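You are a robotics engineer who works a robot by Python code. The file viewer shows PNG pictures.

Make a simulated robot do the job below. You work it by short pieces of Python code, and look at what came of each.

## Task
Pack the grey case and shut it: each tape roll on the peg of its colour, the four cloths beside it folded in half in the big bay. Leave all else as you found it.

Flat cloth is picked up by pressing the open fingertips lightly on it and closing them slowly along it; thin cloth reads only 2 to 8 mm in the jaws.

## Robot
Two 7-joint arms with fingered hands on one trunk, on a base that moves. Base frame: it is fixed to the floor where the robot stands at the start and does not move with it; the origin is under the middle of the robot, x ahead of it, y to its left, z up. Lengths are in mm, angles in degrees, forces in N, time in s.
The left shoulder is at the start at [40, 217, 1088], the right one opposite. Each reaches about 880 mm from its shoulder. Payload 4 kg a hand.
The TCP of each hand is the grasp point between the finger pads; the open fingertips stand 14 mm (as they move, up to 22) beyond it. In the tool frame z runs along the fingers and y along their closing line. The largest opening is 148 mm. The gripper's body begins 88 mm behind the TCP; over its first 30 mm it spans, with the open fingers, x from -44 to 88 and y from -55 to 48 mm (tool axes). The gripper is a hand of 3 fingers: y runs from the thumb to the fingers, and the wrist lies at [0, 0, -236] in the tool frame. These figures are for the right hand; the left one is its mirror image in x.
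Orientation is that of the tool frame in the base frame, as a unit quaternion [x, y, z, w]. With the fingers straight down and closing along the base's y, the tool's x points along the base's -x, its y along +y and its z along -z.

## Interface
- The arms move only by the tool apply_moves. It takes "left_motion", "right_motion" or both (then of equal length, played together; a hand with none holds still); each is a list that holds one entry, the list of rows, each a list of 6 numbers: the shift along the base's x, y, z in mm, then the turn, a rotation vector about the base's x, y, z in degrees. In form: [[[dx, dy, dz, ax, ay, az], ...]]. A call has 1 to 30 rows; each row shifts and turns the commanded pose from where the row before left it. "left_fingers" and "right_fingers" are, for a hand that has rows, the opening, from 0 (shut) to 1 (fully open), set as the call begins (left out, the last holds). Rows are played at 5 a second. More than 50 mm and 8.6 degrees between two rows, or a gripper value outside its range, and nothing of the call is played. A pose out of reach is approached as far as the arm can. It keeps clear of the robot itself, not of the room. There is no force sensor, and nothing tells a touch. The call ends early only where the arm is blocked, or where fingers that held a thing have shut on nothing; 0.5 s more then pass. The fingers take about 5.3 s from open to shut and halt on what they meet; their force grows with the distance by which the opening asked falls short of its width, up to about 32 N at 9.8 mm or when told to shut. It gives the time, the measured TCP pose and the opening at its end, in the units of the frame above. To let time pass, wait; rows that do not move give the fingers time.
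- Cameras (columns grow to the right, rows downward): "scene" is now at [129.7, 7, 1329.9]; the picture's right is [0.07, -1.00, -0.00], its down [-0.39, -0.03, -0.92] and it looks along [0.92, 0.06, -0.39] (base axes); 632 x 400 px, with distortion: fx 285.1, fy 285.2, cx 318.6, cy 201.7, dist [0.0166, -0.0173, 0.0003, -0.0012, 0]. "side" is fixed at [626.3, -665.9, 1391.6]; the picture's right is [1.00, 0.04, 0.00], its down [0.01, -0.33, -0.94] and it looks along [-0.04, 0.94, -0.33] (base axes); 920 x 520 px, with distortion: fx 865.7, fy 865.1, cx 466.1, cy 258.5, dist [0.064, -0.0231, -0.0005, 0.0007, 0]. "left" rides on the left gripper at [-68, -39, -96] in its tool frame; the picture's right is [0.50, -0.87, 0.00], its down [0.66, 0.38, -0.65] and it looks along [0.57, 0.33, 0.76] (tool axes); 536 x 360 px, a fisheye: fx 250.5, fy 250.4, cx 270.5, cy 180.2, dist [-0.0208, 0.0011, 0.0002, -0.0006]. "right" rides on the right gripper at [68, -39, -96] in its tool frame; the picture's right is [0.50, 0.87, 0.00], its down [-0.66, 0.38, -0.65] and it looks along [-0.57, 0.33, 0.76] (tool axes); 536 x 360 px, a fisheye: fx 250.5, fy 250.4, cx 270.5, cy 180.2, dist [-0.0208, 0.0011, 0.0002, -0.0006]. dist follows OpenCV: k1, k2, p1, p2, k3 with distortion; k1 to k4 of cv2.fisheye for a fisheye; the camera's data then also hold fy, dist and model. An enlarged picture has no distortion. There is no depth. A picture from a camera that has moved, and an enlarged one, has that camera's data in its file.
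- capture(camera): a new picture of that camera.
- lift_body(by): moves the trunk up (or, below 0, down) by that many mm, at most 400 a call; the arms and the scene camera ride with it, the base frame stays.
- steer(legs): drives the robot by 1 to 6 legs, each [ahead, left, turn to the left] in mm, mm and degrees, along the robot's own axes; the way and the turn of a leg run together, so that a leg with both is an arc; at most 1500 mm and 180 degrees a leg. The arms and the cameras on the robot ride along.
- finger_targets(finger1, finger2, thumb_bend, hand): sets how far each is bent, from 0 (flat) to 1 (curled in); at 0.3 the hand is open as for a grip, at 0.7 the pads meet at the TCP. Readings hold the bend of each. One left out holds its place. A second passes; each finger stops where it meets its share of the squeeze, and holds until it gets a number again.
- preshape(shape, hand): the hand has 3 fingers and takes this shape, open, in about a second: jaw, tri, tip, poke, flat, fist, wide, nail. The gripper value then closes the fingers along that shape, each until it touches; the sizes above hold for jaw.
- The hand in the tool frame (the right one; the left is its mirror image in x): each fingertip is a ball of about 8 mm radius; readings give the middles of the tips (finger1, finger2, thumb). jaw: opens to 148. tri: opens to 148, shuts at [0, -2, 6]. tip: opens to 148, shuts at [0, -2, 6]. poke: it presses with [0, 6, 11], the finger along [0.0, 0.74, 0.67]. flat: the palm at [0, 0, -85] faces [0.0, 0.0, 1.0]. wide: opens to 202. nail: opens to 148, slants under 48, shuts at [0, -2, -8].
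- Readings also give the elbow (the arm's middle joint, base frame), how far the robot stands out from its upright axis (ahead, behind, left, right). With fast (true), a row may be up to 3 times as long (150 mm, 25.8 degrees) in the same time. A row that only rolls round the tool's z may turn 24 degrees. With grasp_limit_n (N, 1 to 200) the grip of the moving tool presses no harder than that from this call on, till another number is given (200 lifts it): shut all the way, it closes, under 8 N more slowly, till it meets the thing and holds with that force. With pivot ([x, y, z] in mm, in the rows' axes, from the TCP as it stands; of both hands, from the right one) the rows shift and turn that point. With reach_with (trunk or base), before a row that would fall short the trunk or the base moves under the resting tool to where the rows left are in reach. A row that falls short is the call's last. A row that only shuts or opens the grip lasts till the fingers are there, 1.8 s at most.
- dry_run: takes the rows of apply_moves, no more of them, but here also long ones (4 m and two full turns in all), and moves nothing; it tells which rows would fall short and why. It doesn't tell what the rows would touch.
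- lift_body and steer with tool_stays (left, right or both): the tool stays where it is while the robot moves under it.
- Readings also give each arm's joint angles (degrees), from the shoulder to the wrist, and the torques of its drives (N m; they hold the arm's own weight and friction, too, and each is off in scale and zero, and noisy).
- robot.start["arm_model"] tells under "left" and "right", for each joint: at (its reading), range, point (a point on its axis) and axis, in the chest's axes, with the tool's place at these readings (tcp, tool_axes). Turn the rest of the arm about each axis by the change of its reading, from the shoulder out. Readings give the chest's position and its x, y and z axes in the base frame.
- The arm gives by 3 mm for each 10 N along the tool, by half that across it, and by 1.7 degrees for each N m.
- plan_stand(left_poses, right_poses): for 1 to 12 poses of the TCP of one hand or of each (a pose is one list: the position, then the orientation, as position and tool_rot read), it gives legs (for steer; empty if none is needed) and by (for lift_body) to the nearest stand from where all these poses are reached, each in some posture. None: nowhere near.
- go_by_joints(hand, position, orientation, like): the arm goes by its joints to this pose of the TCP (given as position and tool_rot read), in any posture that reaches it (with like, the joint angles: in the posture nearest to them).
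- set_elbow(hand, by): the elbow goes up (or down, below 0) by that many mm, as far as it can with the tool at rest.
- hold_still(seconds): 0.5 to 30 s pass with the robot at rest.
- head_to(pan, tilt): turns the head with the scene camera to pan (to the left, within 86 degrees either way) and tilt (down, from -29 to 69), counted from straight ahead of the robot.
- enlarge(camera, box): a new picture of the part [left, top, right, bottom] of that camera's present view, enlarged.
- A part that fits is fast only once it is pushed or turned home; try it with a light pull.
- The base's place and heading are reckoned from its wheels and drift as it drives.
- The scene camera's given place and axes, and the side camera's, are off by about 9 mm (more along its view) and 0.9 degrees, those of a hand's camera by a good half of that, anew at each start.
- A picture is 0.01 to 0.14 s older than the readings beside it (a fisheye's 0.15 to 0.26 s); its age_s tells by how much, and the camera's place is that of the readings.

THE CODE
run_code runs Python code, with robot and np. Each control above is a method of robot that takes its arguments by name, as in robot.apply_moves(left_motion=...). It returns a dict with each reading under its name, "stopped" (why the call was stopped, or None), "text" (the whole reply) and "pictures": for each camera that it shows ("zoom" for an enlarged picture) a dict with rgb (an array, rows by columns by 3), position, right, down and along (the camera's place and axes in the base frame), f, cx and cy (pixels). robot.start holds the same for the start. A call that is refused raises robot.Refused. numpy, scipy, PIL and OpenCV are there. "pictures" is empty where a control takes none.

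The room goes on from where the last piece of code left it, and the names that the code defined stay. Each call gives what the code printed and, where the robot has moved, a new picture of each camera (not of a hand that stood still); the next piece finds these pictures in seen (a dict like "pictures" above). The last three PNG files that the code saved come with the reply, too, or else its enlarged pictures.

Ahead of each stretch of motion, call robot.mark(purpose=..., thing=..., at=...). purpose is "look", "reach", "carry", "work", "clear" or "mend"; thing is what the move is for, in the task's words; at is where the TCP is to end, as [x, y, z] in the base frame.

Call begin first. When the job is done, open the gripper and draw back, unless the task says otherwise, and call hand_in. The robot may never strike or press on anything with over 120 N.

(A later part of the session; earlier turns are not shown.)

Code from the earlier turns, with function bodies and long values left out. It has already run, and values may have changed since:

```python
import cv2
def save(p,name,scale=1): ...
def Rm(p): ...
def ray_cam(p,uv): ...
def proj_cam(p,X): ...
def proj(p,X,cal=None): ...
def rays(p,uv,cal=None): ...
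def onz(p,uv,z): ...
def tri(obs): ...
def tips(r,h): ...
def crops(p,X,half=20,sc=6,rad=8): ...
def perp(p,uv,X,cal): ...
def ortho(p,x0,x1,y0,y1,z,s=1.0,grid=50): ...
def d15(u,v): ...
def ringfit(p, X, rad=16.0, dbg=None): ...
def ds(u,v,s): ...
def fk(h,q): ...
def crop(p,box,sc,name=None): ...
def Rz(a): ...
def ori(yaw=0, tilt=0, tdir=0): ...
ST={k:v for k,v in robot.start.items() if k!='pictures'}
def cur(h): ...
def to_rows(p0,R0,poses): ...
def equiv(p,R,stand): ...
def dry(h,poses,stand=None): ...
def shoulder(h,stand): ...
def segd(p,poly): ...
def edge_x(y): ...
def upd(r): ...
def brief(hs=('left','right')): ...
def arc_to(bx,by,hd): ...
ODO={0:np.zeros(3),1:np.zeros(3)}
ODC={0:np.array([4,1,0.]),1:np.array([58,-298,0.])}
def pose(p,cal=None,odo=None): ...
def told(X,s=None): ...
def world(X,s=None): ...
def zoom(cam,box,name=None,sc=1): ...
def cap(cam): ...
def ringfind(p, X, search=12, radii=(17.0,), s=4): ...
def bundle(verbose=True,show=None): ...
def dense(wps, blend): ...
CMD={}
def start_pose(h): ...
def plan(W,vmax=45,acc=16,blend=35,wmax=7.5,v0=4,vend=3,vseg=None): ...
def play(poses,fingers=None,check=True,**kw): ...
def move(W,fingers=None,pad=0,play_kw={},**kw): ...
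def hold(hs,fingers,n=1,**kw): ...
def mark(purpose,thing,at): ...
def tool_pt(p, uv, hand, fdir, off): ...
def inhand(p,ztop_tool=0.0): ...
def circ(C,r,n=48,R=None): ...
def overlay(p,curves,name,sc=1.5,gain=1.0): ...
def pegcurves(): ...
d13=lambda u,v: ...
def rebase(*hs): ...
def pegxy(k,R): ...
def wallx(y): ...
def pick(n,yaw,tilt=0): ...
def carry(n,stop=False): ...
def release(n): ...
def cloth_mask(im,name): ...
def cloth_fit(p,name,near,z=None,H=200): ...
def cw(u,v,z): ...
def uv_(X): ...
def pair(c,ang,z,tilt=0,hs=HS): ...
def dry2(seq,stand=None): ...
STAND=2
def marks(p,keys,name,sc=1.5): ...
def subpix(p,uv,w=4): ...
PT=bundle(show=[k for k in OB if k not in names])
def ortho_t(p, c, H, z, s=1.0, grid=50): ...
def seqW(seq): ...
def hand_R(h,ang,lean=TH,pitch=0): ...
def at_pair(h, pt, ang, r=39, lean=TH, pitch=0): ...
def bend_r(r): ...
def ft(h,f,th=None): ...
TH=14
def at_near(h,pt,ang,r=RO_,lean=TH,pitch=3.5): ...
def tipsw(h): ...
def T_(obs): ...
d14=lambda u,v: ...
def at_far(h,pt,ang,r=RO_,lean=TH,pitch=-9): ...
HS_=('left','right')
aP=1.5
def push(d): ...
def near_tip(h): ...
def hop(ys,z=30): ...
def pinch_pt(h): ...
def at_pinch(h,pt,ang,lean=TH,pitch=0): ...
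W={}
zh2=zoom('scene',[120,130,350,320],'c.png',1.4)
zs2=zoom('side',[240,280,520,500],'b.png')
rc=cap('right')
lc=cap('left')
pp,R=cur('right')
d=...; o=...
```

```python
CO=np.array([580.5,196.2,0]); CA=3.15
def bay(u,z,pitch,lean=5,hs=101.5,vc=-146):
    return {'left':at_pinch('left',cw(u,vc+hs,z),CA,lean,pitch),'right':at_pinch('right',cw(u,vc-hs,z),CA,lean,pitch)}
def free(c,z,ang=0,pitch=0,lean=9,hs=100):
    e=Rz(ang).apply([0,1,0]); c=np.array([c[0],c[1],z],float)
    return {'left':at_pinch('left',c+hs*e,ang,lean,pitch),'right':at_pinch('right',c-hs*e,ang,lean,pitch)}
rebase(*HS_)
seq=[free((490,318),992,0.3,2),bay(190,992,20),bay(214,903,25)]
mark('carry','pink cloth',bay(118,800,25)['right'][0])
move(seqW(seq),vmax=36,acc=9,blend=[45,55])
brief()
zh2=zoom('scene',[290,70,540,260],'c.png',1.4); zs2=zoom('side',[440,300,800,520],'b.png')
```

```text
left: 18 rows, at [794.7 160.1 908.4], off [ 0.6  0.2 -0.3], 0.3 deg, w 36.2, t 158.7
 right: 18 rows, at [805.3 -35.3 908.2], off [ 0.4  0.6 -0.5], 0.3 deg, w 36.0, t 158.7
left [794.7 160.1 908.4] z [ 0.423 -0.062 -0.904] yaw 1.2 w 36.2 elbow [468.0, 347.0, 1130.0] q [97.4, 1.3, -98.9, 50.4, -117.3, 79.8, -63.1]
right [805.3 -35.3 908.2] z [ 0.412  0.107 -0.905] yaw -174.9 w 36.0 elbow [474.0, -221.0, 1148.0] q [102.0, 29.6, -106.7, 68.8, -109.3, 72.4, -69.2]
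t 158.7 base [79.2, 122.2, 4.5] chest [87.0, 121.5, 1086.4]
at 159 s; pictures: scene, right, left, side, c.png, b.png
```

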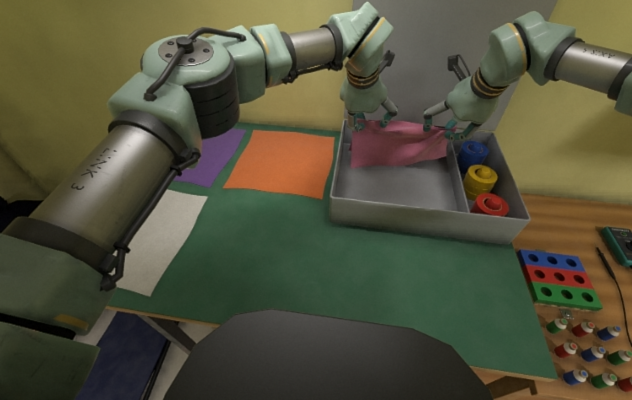

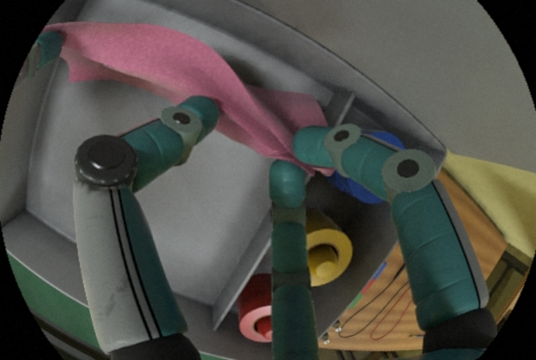

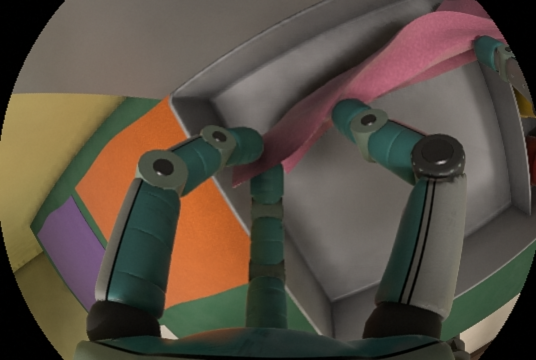

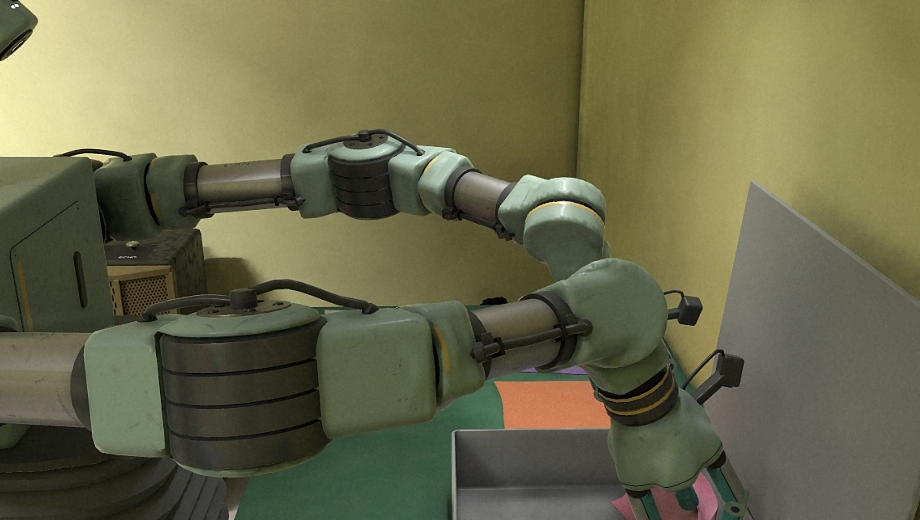

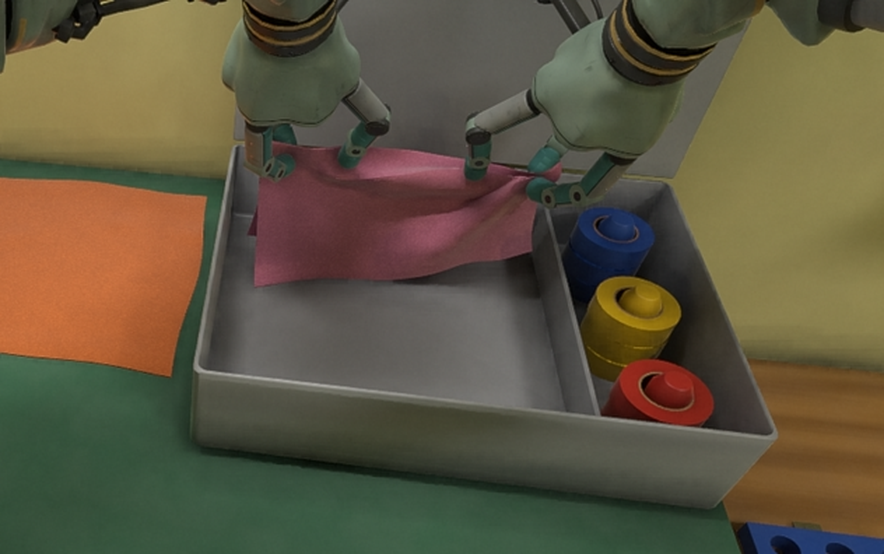

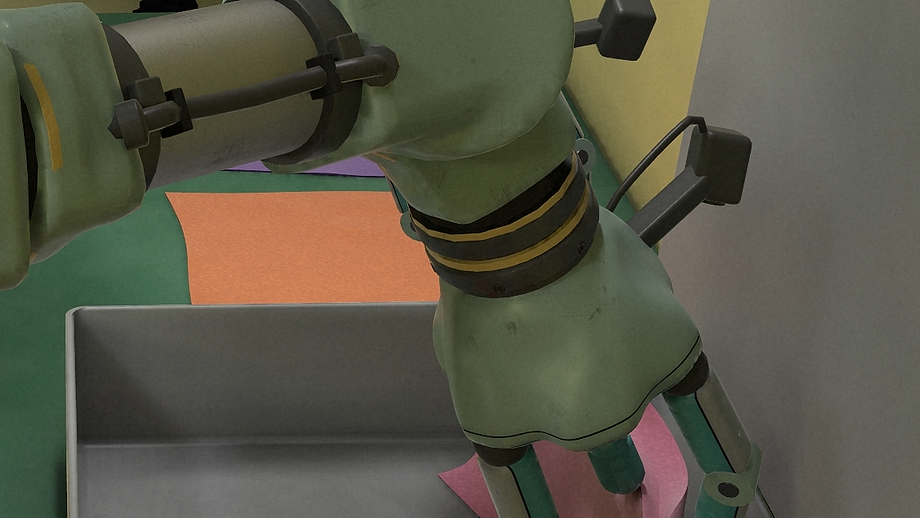

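```python
rc=cap('right'); lc=cap('left')
def line(a,b,n=30): return np.array([world(x) for x in np.linspace(a,b,n)])
def casecurves():
    L=[]
    for z in (864,784.5):
        c=[cw(2.5,-2.5,z),cw(283,-2.5,z),cw(283,-376 if z>800 else -285,z),cw(2.5,-376 if z>800 else -285,z)]
        L+=[line(c[i],c[(i+1)%4]) for i in range(4)]
    L.append(line(cw(2.5,-285,827),cw(283,-285,827))); return L
overlay(rc,casecurves(),'a.png',1.8,1.5); overlay(lc,casecurves(),'b.png',1.8,1.5)
X,e=tri([(zh2,d14(254,286)),(zs2,(439,476))]); print('near L corner',uv_(told(X)).round(0),e)
X,e=tri([(zh2,d14(254,286)),(rc,(70,81))]); print('near L corner',uv_(told(X)).round(0),e)
```

```text
near L corner [180. -32. 788.] [0.17584057518355342, 0.17584057518342996]
near L corner [179. -33. 788.] [1.0134265286779296, 1.013426528677846]
at 159 s; pictures: a.png, b.png
```

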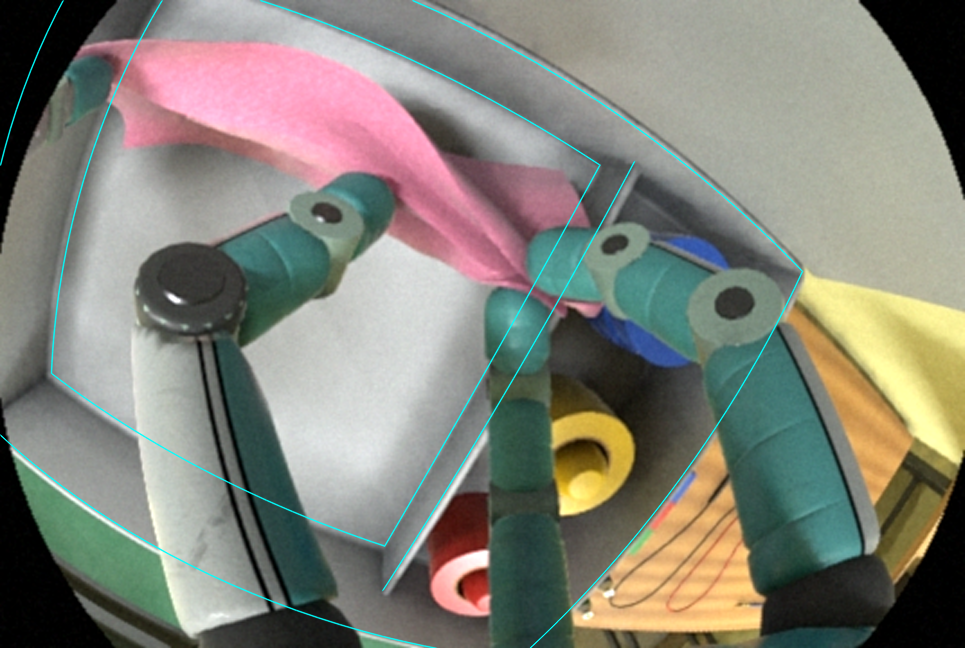

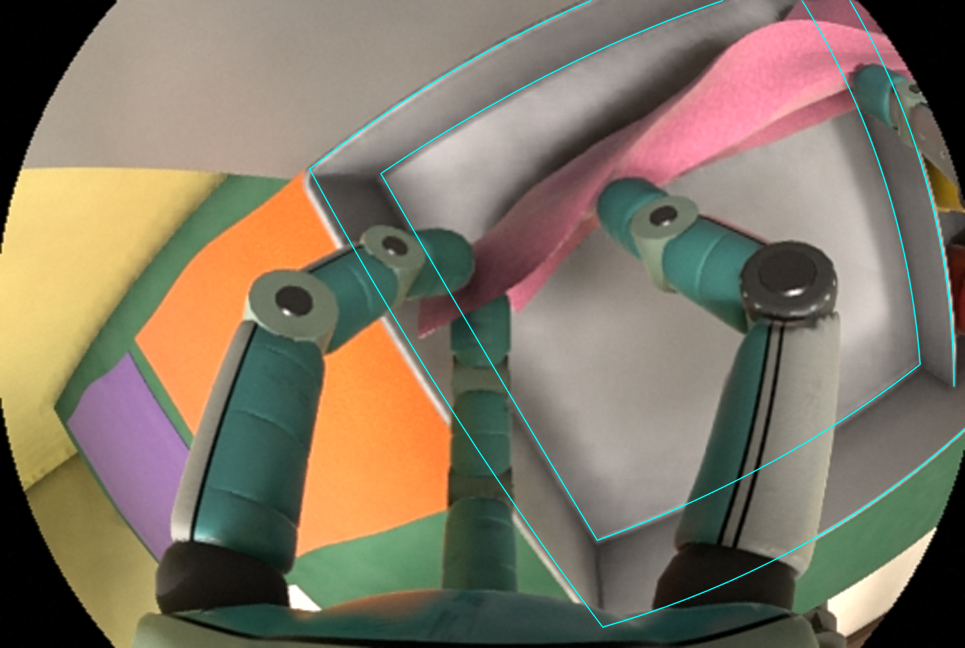

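```python
mark('carry','pink cloth',bay(82,800,20)['right'][0])
move(seqW([bay(244,905,25)]),vmax=14,acc=6)
seq=[bay(205,893,25),bay(165,866,25),bay(120,826,23),bay(95,805,21),bay(82,800,20)]
move(seqW(seq),vmax=16,acc=6,blend=20)
zh2=zoom('scene',[300,100,530,260],'c.png',1.4); zl2=zoom('left',[60,0,500,300],'a.png',1.3); zr2=zoom('right',[40,0,480,300],'b.png',1.3)
```

```text
left: 4 rows, at [823.7 161.3 910. ], off [-0.4 -0.3 -0.7], 0.2 deg, w 36.2, t 160.9
 right: 4 rows, at [834.7 -33.9 910.4], off [-0.2  0.3 -0.3], 0.3 deg, w 36.0, t 160.9
 left: 14 rows, at [663.  152.2 805.6], off [ 0.1 -0.5 -0.3], 0.2 deg, w 35.8, t 165.3
 right: 14 rows, at [673.1 -42.8 806.2], off [-0.5  0.3  0.3], 0.3 deg, w 35.8, t 165.3
at 165 s; pictures: scene, right, left, side, c.png, a.png, b.png
```

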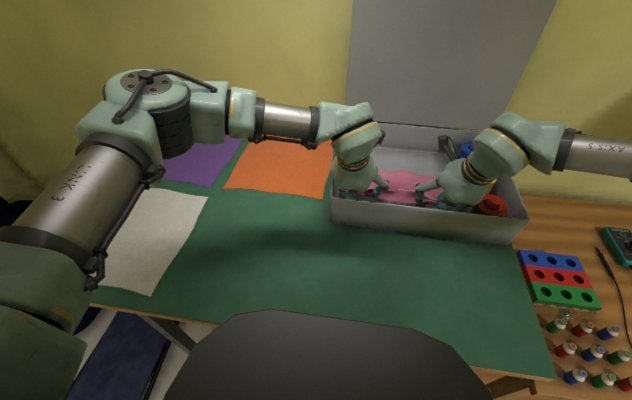

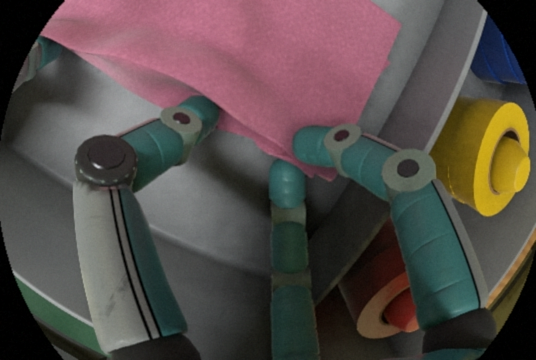

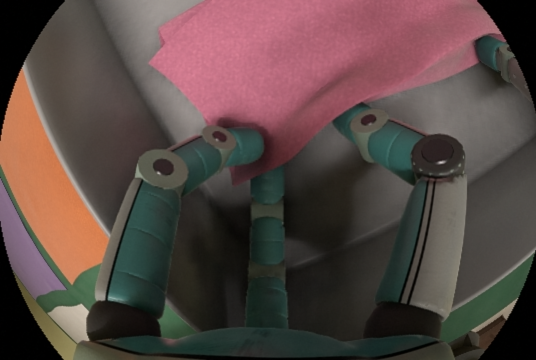

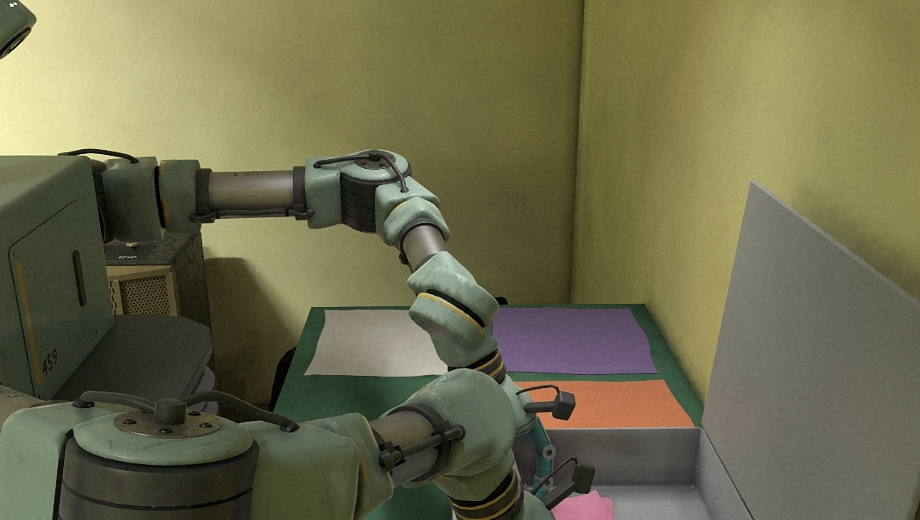

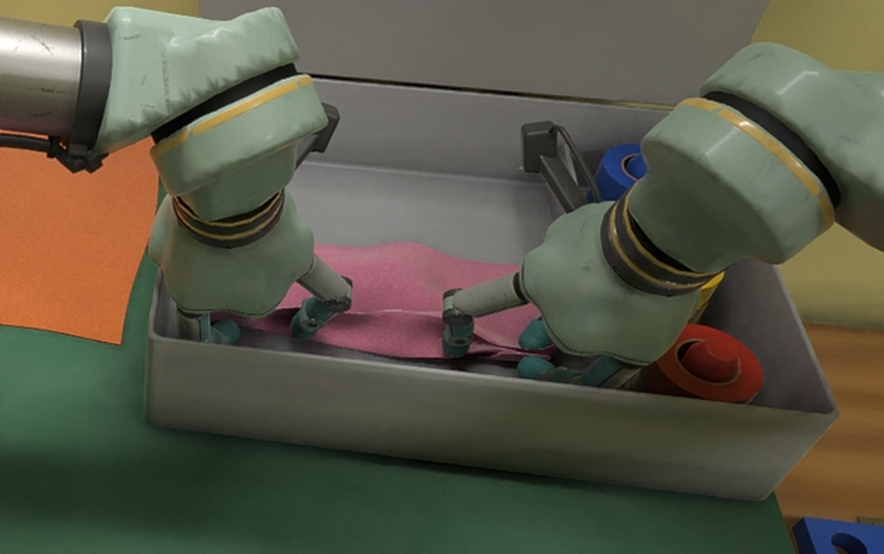

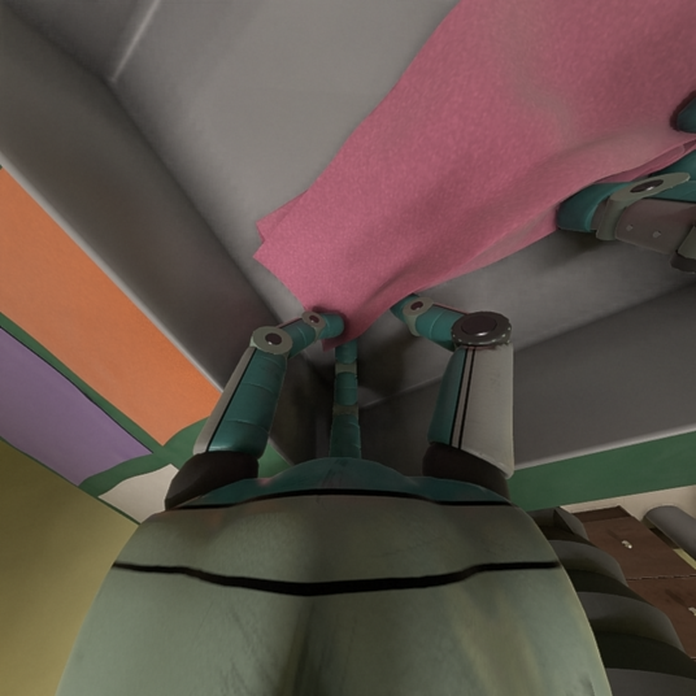

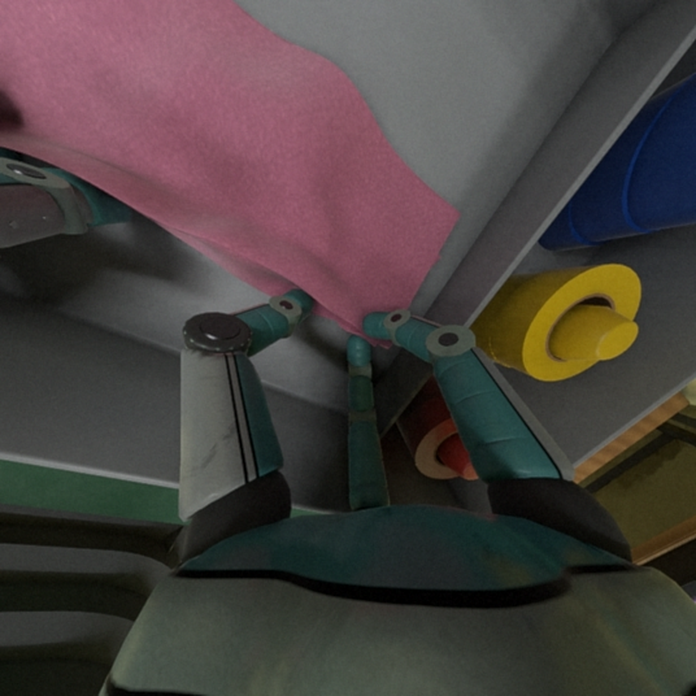

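```python
mark('clear','pink cloth',bay(70,905,8)['right'][0])
ft('left',0.62); ft('right',0.62)
seq=[bay(68,808,9,hs=98),bay(64,835,6,hs=97),bay(66,905,6,hs=97)]
move(seqW(seq),vseg=[9,14,30],blend=8,wmax=7)
zh2=zoom('scene',[320,110,500,240],'c.png',1.4); zl2=zoom('left',[100,0,440,220],'a.png',1.3); zr2=zoom('right',[100,0,440,220],'b.png',1.3)
```

```text
left bend [0.62, 0.62, 0.49] tips [[-19.8, 11.1, 7.0], [18.7, 11.9, 6.1], [0.2, -46.1, 6.1]] off [-0.7 -0.2  3.6] pair z [808.8 796.4] t 166.7
  right bend [0.62, 0.61, 0.49] tips [[19.9, 10.5, 5.8], [-21.2, 11.7, 5.6], [-0.1, -46.3, 6.1]] off [-1.1  0.2  4.5] pair z [811. 797.] t 168.2
 left: 14 rows, at [648.8 146.7 910.2], off [ 0.2 -0.7 -1.1], 0.1 deg, w 45.9, t 171.7
 right: 14 rows, at [658.3 -39.4 911.3], off [-0.6 -0.   0. ], 0.2 deg, w 45.4, t 171.7
at 172 s; pictures: scene, right, left, side, c.png, a.png, b.png
```

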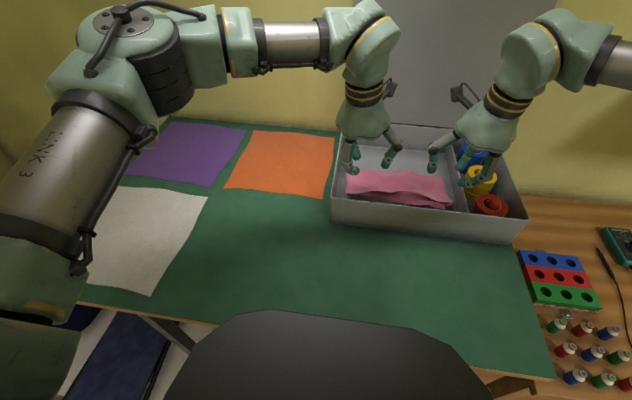

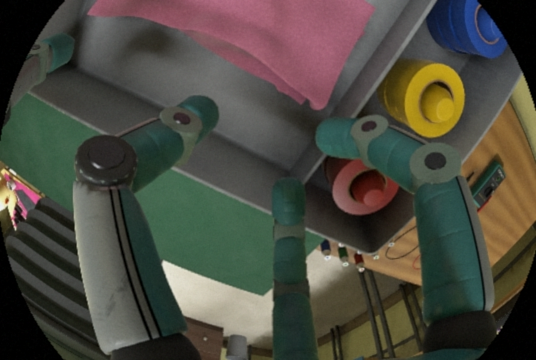

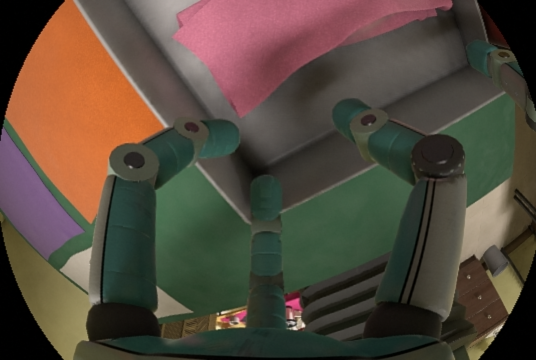

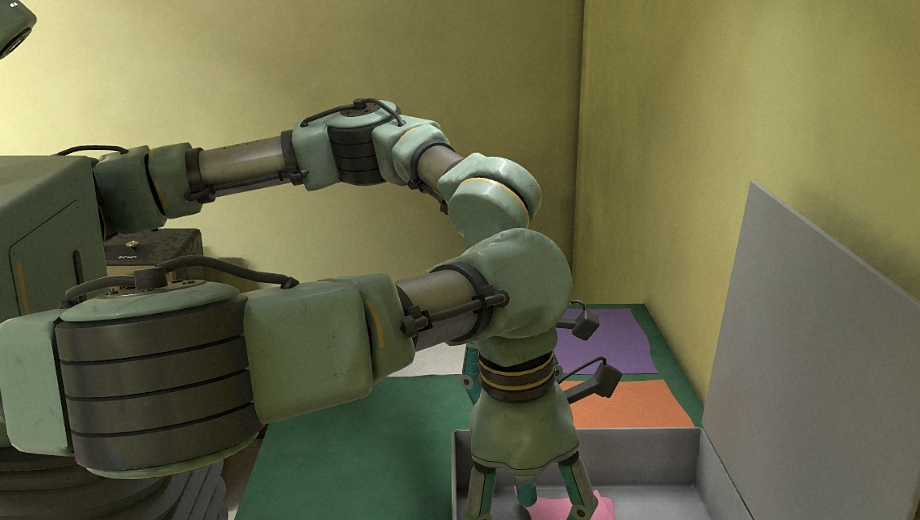

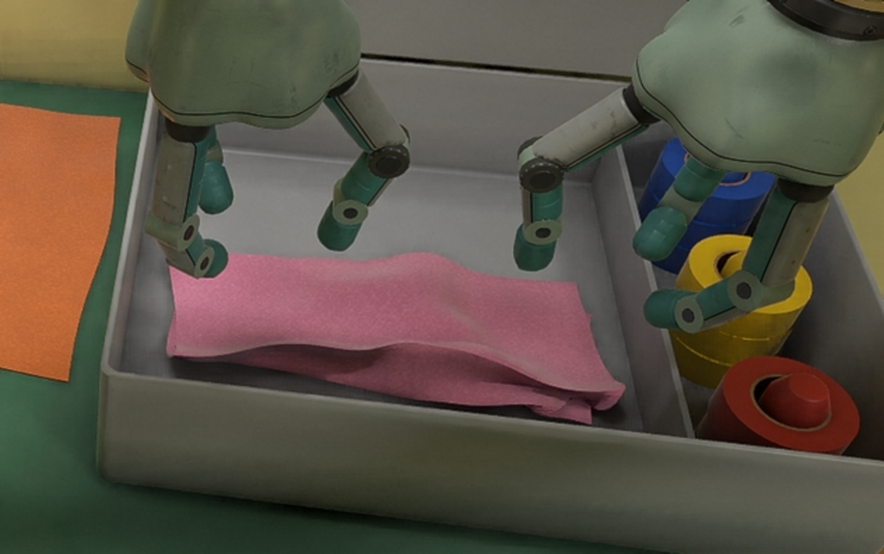

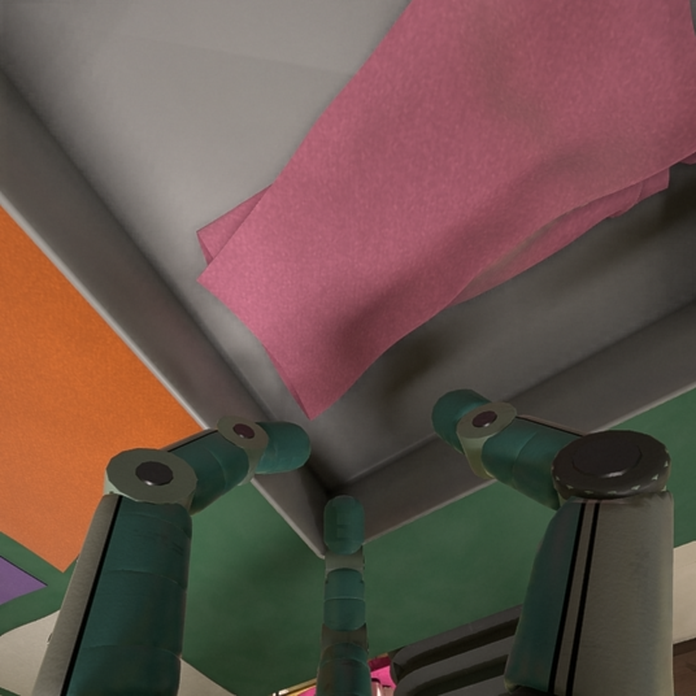

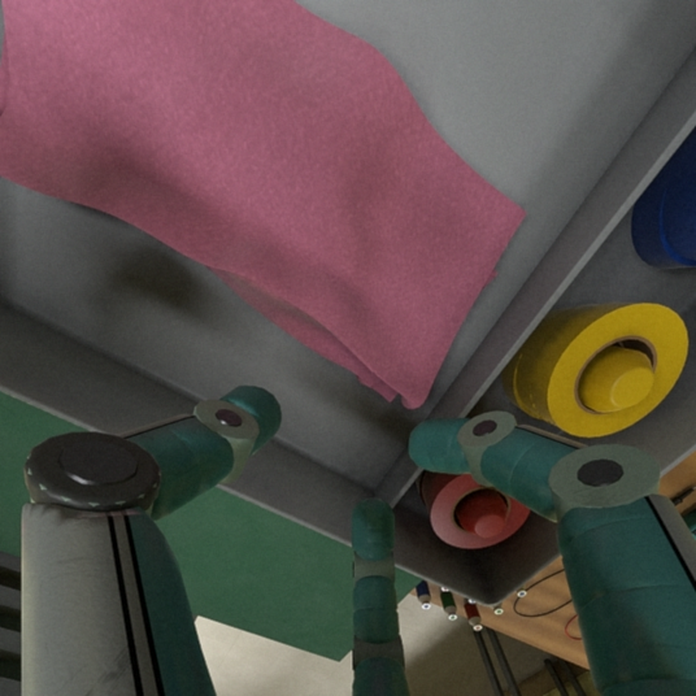

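```python
def bayview(p,z,s=2.0):
    us=np.arange(295,-10,-1/s); vs=np.arange(10,-300,-1/s); VV,UU=np.meshgrid(vs,us)
    X=CO+Rz(CA).apply(np.c_[UU.ravel(),VV.ravel(),np.full(UU.size,z)]); X=ODC[STAND]+Rz(ODO[STAND][2]).apply(X-ODC[STAND])+[ODO[STAND][0],ODO[STAND][1],0]
    uv=proj(p,X).astype(np.float32).reshape(len(us),len(vs),2); im=cv2.remap(p['rgb'],uv[...,0],uv[...,1],cv2.INTER_CUBIC); ov=im.copy()
    for u in range(0,300,50): y=int((295-u)*s); cv2.line(ov,(0,y),(im.shape[1],y),(255,255,255),1); [cv2.putText(i,str(u),(2,y-2),0,0.4,(255,255,0),1) for i in (im,ov)]
    for v in range(0,-300,-50): x=int((10-v)*s); cv2.line(ov,(x,0),(x,im.shape[0]),(255,255,255),1); [cv2.putText(i,str(v),(x+2,11),0,0.4,(255,255,0),1) for i in (im,ov)]
    return cv2.addWeighted(im,.7,ov,.3,0)
def U_(obs): X,e=tri(obs); return uv_(told(X)).round(0),np.round(e,1)
print('top right',U_([(zr2,d13(526,213)),(zh2,d14(577,283))]),'bottom right',U_([(zr2,d13(496,275)),(zh2,d14(590,315))]))
print('fold right',U_([(zr2,d13(421,406)),(zh2,d14(625,386))]),'fold left',U_([(zl2,d13(311,419)),(zh2,d14(167,355))]))
for nm,uv in [('top left',(196,280)),('bottom left',(196,231))]: print(nm,uv_(told(onz(zl2,d13(*uv),788))).round(0))
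save(np.hstack([bayview(p,790,1.5) for p in (zl2,zr2,zh2)]),'a.png')
z_=zoom('scene',[405,165,460,215],'b.png',1.4)
```

```text
top right (array([ 183., -263.,  790.]), array([0.6, 0.6])) bottom right (array([ 156., -268.,  791.]), array([1.2, 1.2]))
fold right (array([  79., -268.,  813.]), array([1.1, 1.1])) fold left (array([ 67., -29., 809.]), array([1.9, 1.9]))
top left [164. -16. 788.]
bottom left [180. -32. 788.]
at 172 s; pictures: a.png, b.png
```

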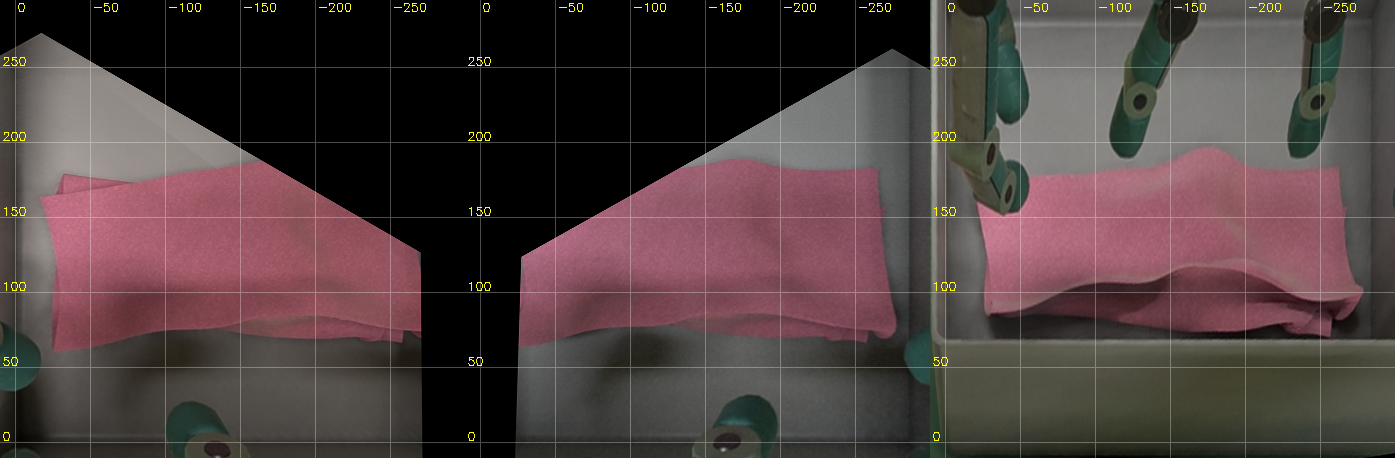

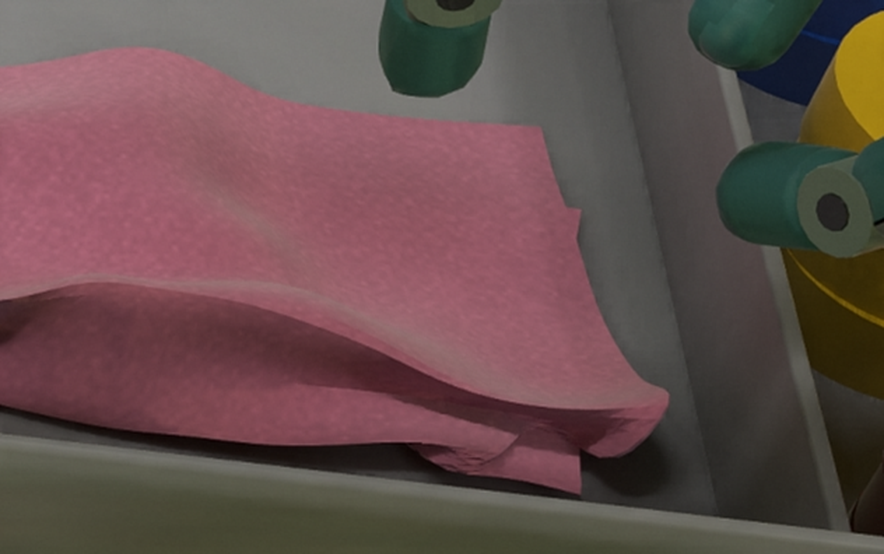

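```python
def cloth_fit_t(p,name,near,H=165,z=782):
    q=dict(p)
    if p['cam']!='side': q['stand']=0
    return cloth_fit(q,name,near,z,H)
zo=zoom('scene',[200,110,360,220],'a.png',1.4)
print(cloth_fit_t(zo,'orange',(763,356),150))
save(ortho_t(zo,(763,356),170,782,2.0),'b.png')
```

```text
{'c': array([765.038, 354.426]), 'ang': np.float64(2.6), 'area': 61809, 'size': array([248., 248.]), 'lo': array([-132., -128.]), 'hi': array([129., 127.])}
at 172 s; pictures: a.png, b.png
```

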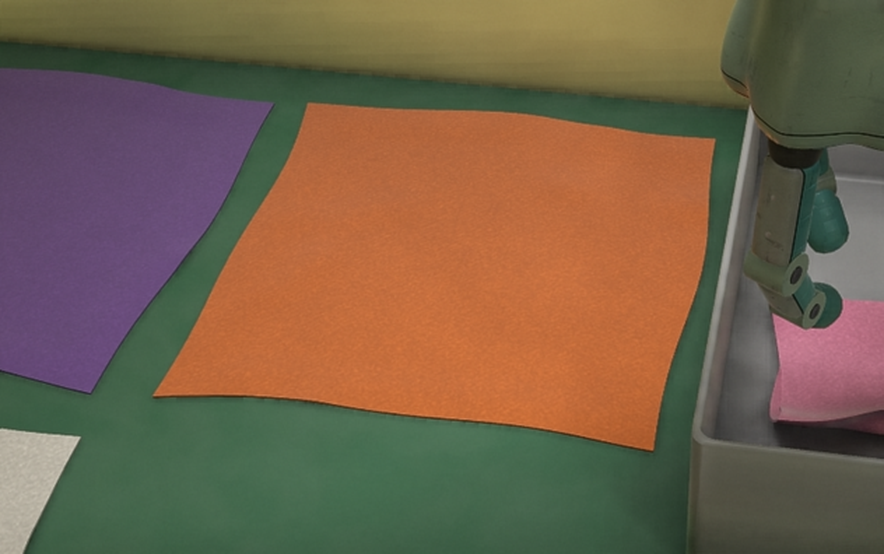

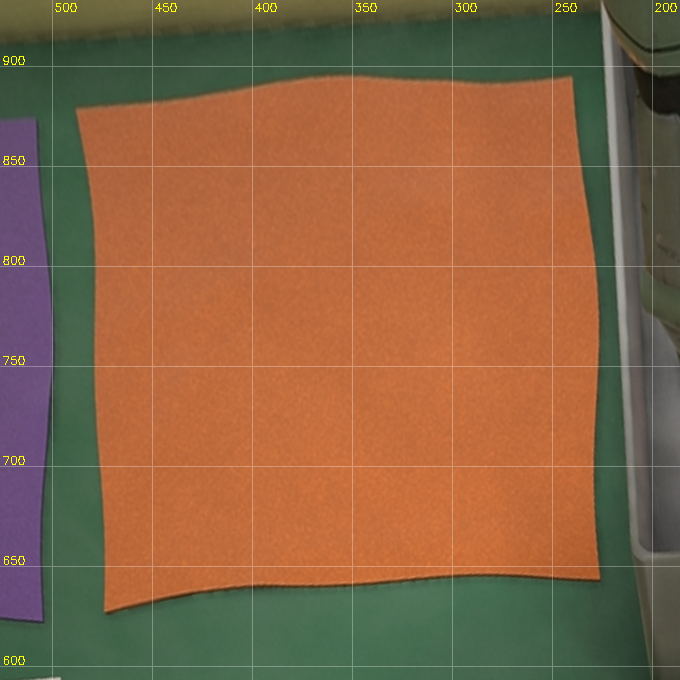

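```python
CLOTH='orange'; aP=2.6
rebase(*HS_)
ZN={'left':789.9,'right':789.4}
D0={'left':[650,444],'right':[659,260]}
G={h:at_near(h,D0[h]+[ZN[h]-2.0],aP,pitch=10) for h in HS_}
mark('reach','orange cloth',G['right'][0])
W={h:[(start_pose(h)[0]*[1,1,0]+[4,30,925],start_pose(h)[1]),(G[h][0]*[1,1,0]+[-6,-4,925],G[h][1]),(G[h][0]+[0,0,8],G[h][1]),G[h]] for h in HS_}
move(W,{'left':76,'right':76},vseg=[40,42,36,5],blend=[20,45,0])
for h in HS_: print(h,tipsw(h).round(1).tolist())
```

```text
left: 14 rows, at [688.3 427.  808. ], off [0.1 2.2 2. ], 0.3 deg, w 75.8, t 174.9
 right: 14 rows, at [695.7 284.1 807.5], off [0.4 1.6 2. ], 0.3 deg, w 75.8, t 174.9
left [[729.4, 449.9, 802.7], [651.0, 445.9, 789.9], [689.4, 380.8, 813.1]]
right [[738.3, 265.4, 803.4], [660.7, 261.2, 789.4], [692.7, 330.4, 812.6]]
at 175 s; pictures: scene, right, left, side
```

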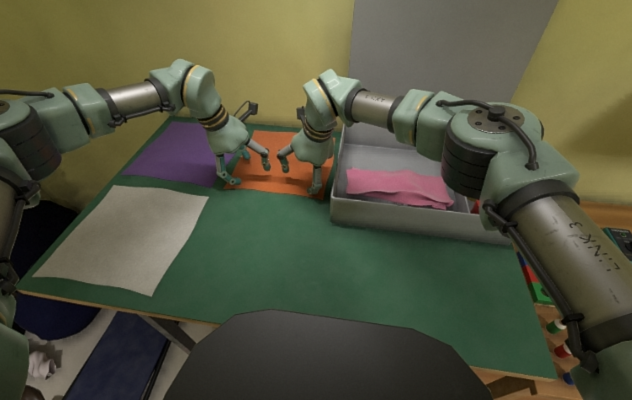

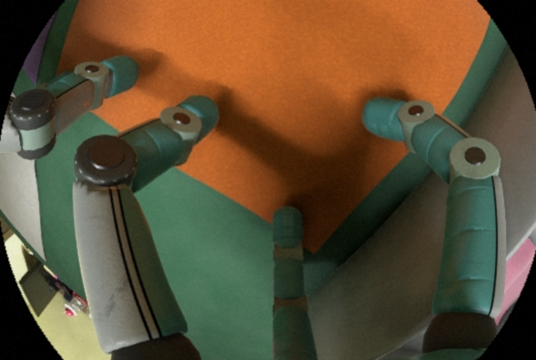

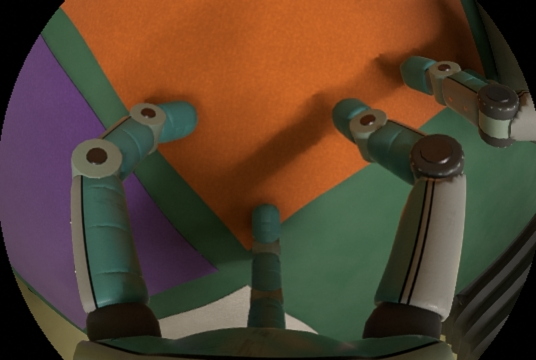

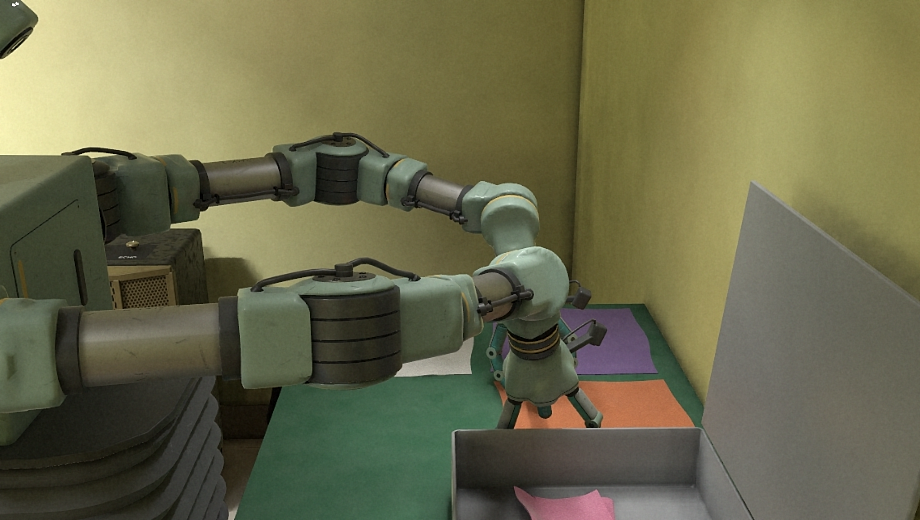

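```python
D1={'left':[367,438],'right':[373,254]}
G1={h:at_near(h,D1[h]+[ZN[h]-1.8],2.0,pitch=4) for h in HS_}
mark('work','orange cloth',G1['right'][0])
def slide(fn,n):
    # fn(t) gives the poses; smooth start and stop
    ts=np.linspace(0,1,n+1)[1:]; ss=ts-np.sin(2*np.pi*ts)/(2*np.pi)*0.75
    return seqW([fn(s) for s in ss])
L=slide(lambda s:{h:at_near(h,list(np.array(D0[h])*(1-s)+np.array(D1[h])*s)+[ZN[h]-2+0.2*s],2.6-0.6*s,pitch=10-6*s) for h in HS_},17)
play(L)
for h in HS_: print(h,tipsw(h).round(1).tolist())
zo=zoom('scene',[140,170,350,320],'c.png',1.4); rc=cap('right'); lc=cap('left'); zs=zoom('side',[230,350,540,515],'b.png')
save(np.hstack([ortho_t(p,(478,348),150,782,1.4) for p in (rc,lc,zo)]),'a.png')
```

```text
left: 17 rows, at [407.2 420.7 804.5], off [0.6 2.2 2.3], 0.2 deg, w 75.8, t 178.8
 right: 17 rows, at [412.8 278.1 803.5], off [1.6 1.9 1.8], 0.2 deg, w 75.4, t 178.8
left [[447.8, 443.0, 794.8], [368.4, 440.1, 790.4], [408.2, 374.5, 809.6]]
right [[454.6, 259.1, 795.2], [375.8, 257.0, 790.1], [410.7, 324.5, 808.6]]
at 179 s; pictures: scene, right, left, side, c.png, b.png, a.png
```

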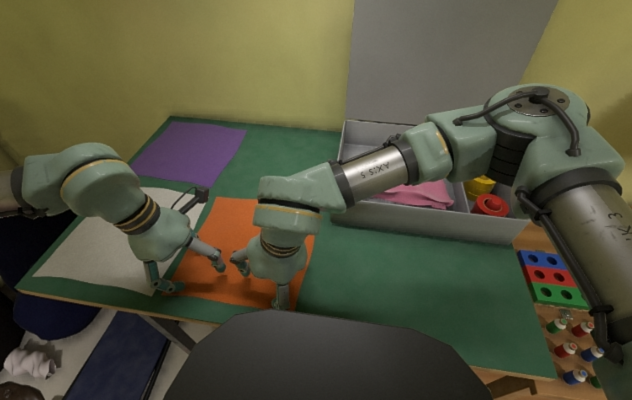

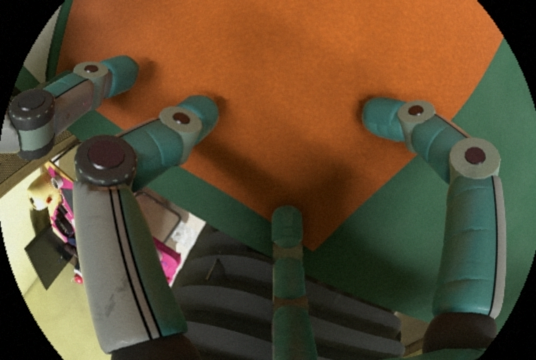

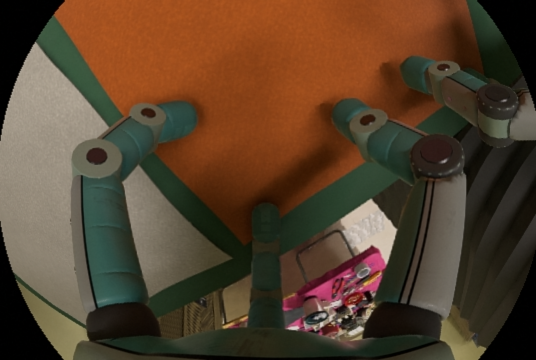

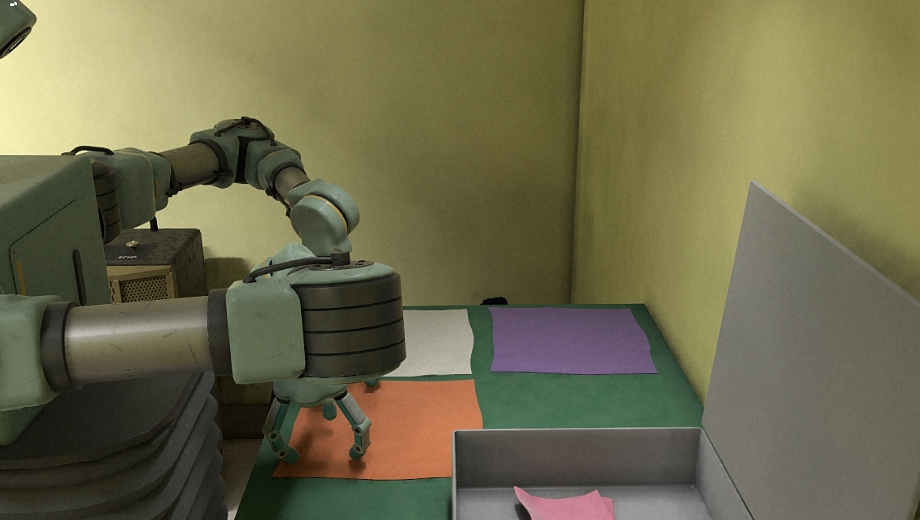

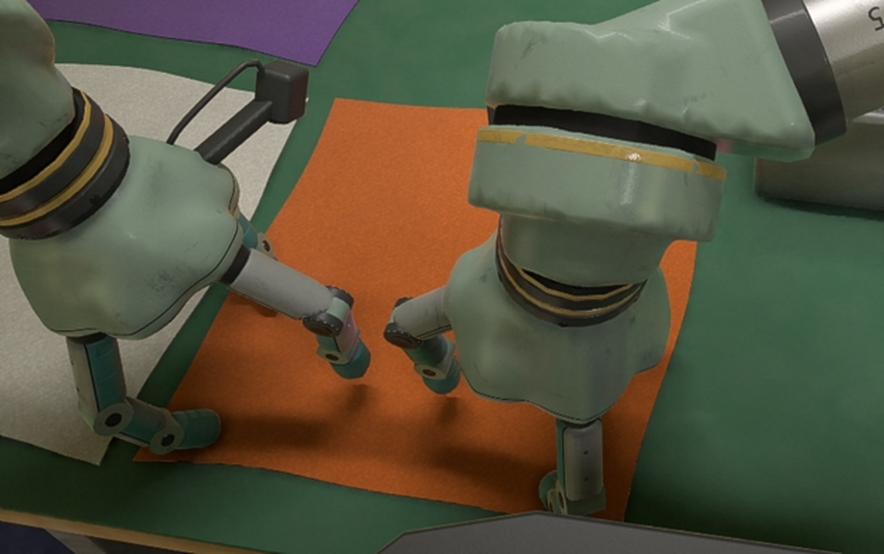

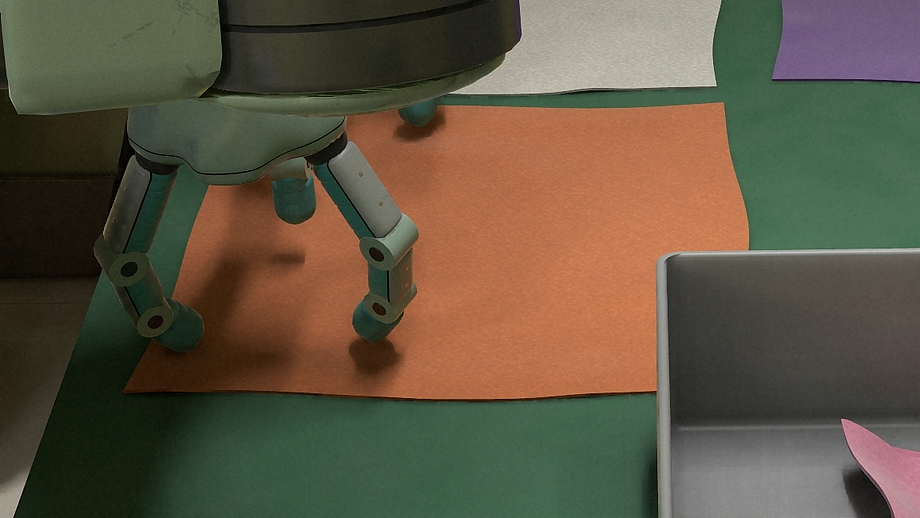

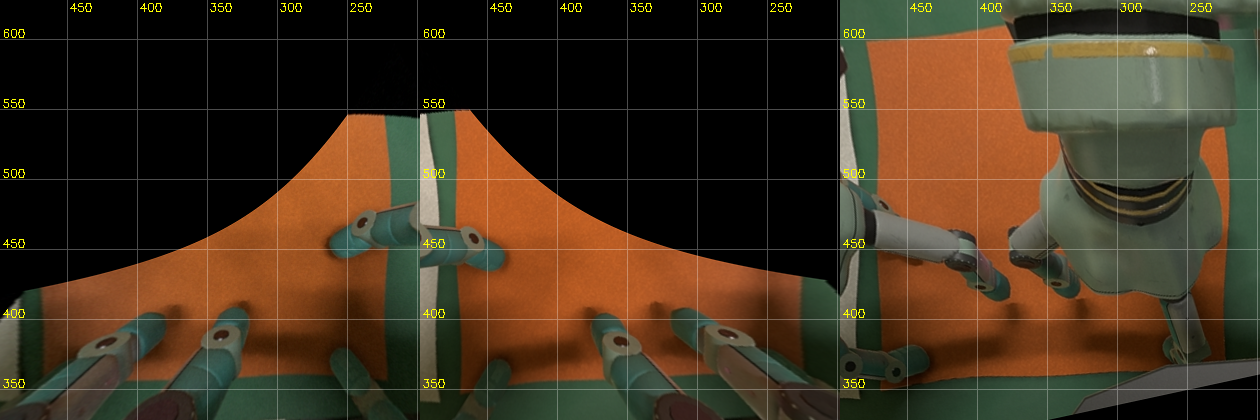

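```python
def ridge(cx,cy,ang,off=38,e=40,press=1.6,hy=106,zlift=12,fingers=None,via=None):
    ex=Rz(ang).apply([1,0,0]); ey=Rz(ang).apply([0,1,0]); c=np.array([cx,cy,0.])
    def pose_(h,d,dz=0):
        s=1 if h=='left' else -1; q=c+s*hy*ey+(off-d)*ex
        return at_far(h,[q[0],q[1],ZF[h]-press+dz],ang,pitch=-3)
    mark('reach',CLOTH+' cloth',pose_('right',0)[0])
    W={}
    for h in HS_:
        p0,R0=start_pose(h)
        W[h]=(via[h] if via else [(p0+[0,0,zlift+3],R0)])+[pose_(h,0,zlift+3),pose_(h,0,5),pose_(h,0)]
    n=len(W['left'])-3
    move(W,fingers,vseg=[30 if via else 16]*n+[40,14,4],blend=[25 if via else 8]*n+[8,0])
    dev={h:ST[h+'_position'][2]-CMD[h][0][2] for h in HS_}
    return pose_,dev
def drag(pose_,e=40):
    mark('work',CLOTH+' cloth',pose_('right',e)[0])
    play(slide(lambda s:{h:pose_(h,e*s) for h in HS_},9))
    for h in HS_: print(h,tipsw(h).round(1).tolist())
ZF={'left':789.7,'right':789.6}
for h in HS_: CMD[h]=(CMD[h][0]+[0.5,2.0,0],CMD[h][1])   # the steady offset seen in free air
aP=1.5; cO=(478.7,346.5)
ps,dev=ridge(*cO,aP); print(dev)
assert min(dev.values())>0.8
drag(ps)
zo=zoom('scene',[140,170,350,320],'c.png',1.4); zl=zoom('left',[90,0,420,280],'a.png',1.4); zs=zoom('side',[260,410,460,510],'b.png'); rc=cap('right')
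```

```text
left: 6 rows, at [474.4 432.4 803. ], off [-0.9  0.8  1.4], 0.2 deg, w 76.1, t 180.5
 right: 6 rows, at [479.5 261.1 803.2], off [-0.2 -0.3  1.7], 0.2 deg, w 75.8, t 180.5
{'left': np.float64(1.4447709777322189), 'right': np.float64(1.744770977732287)}
 left: 9 rows, at [435.4 430.5 802.5], off [ 0.1 -0.   0.9], 0.4 deg, w 75.8, t 182.8
 right: 9 rows, at [440.7 260.4 803. ], off [0.9 0.1 1.5], 0.3 deg, w 75.8, t 182.8
left [[472.6, 452.9, 790.2], [393.2, 450.8, 793.4], [436.6, 384.3, 807.5]]
right [[479.5, 240.5, 789.8], [400.5, 237.9, 793.4], [439.5, 306.8, 808.2]]
at 183 s; pictures: scene, right, left, side, c.png, a.png, b.png
```

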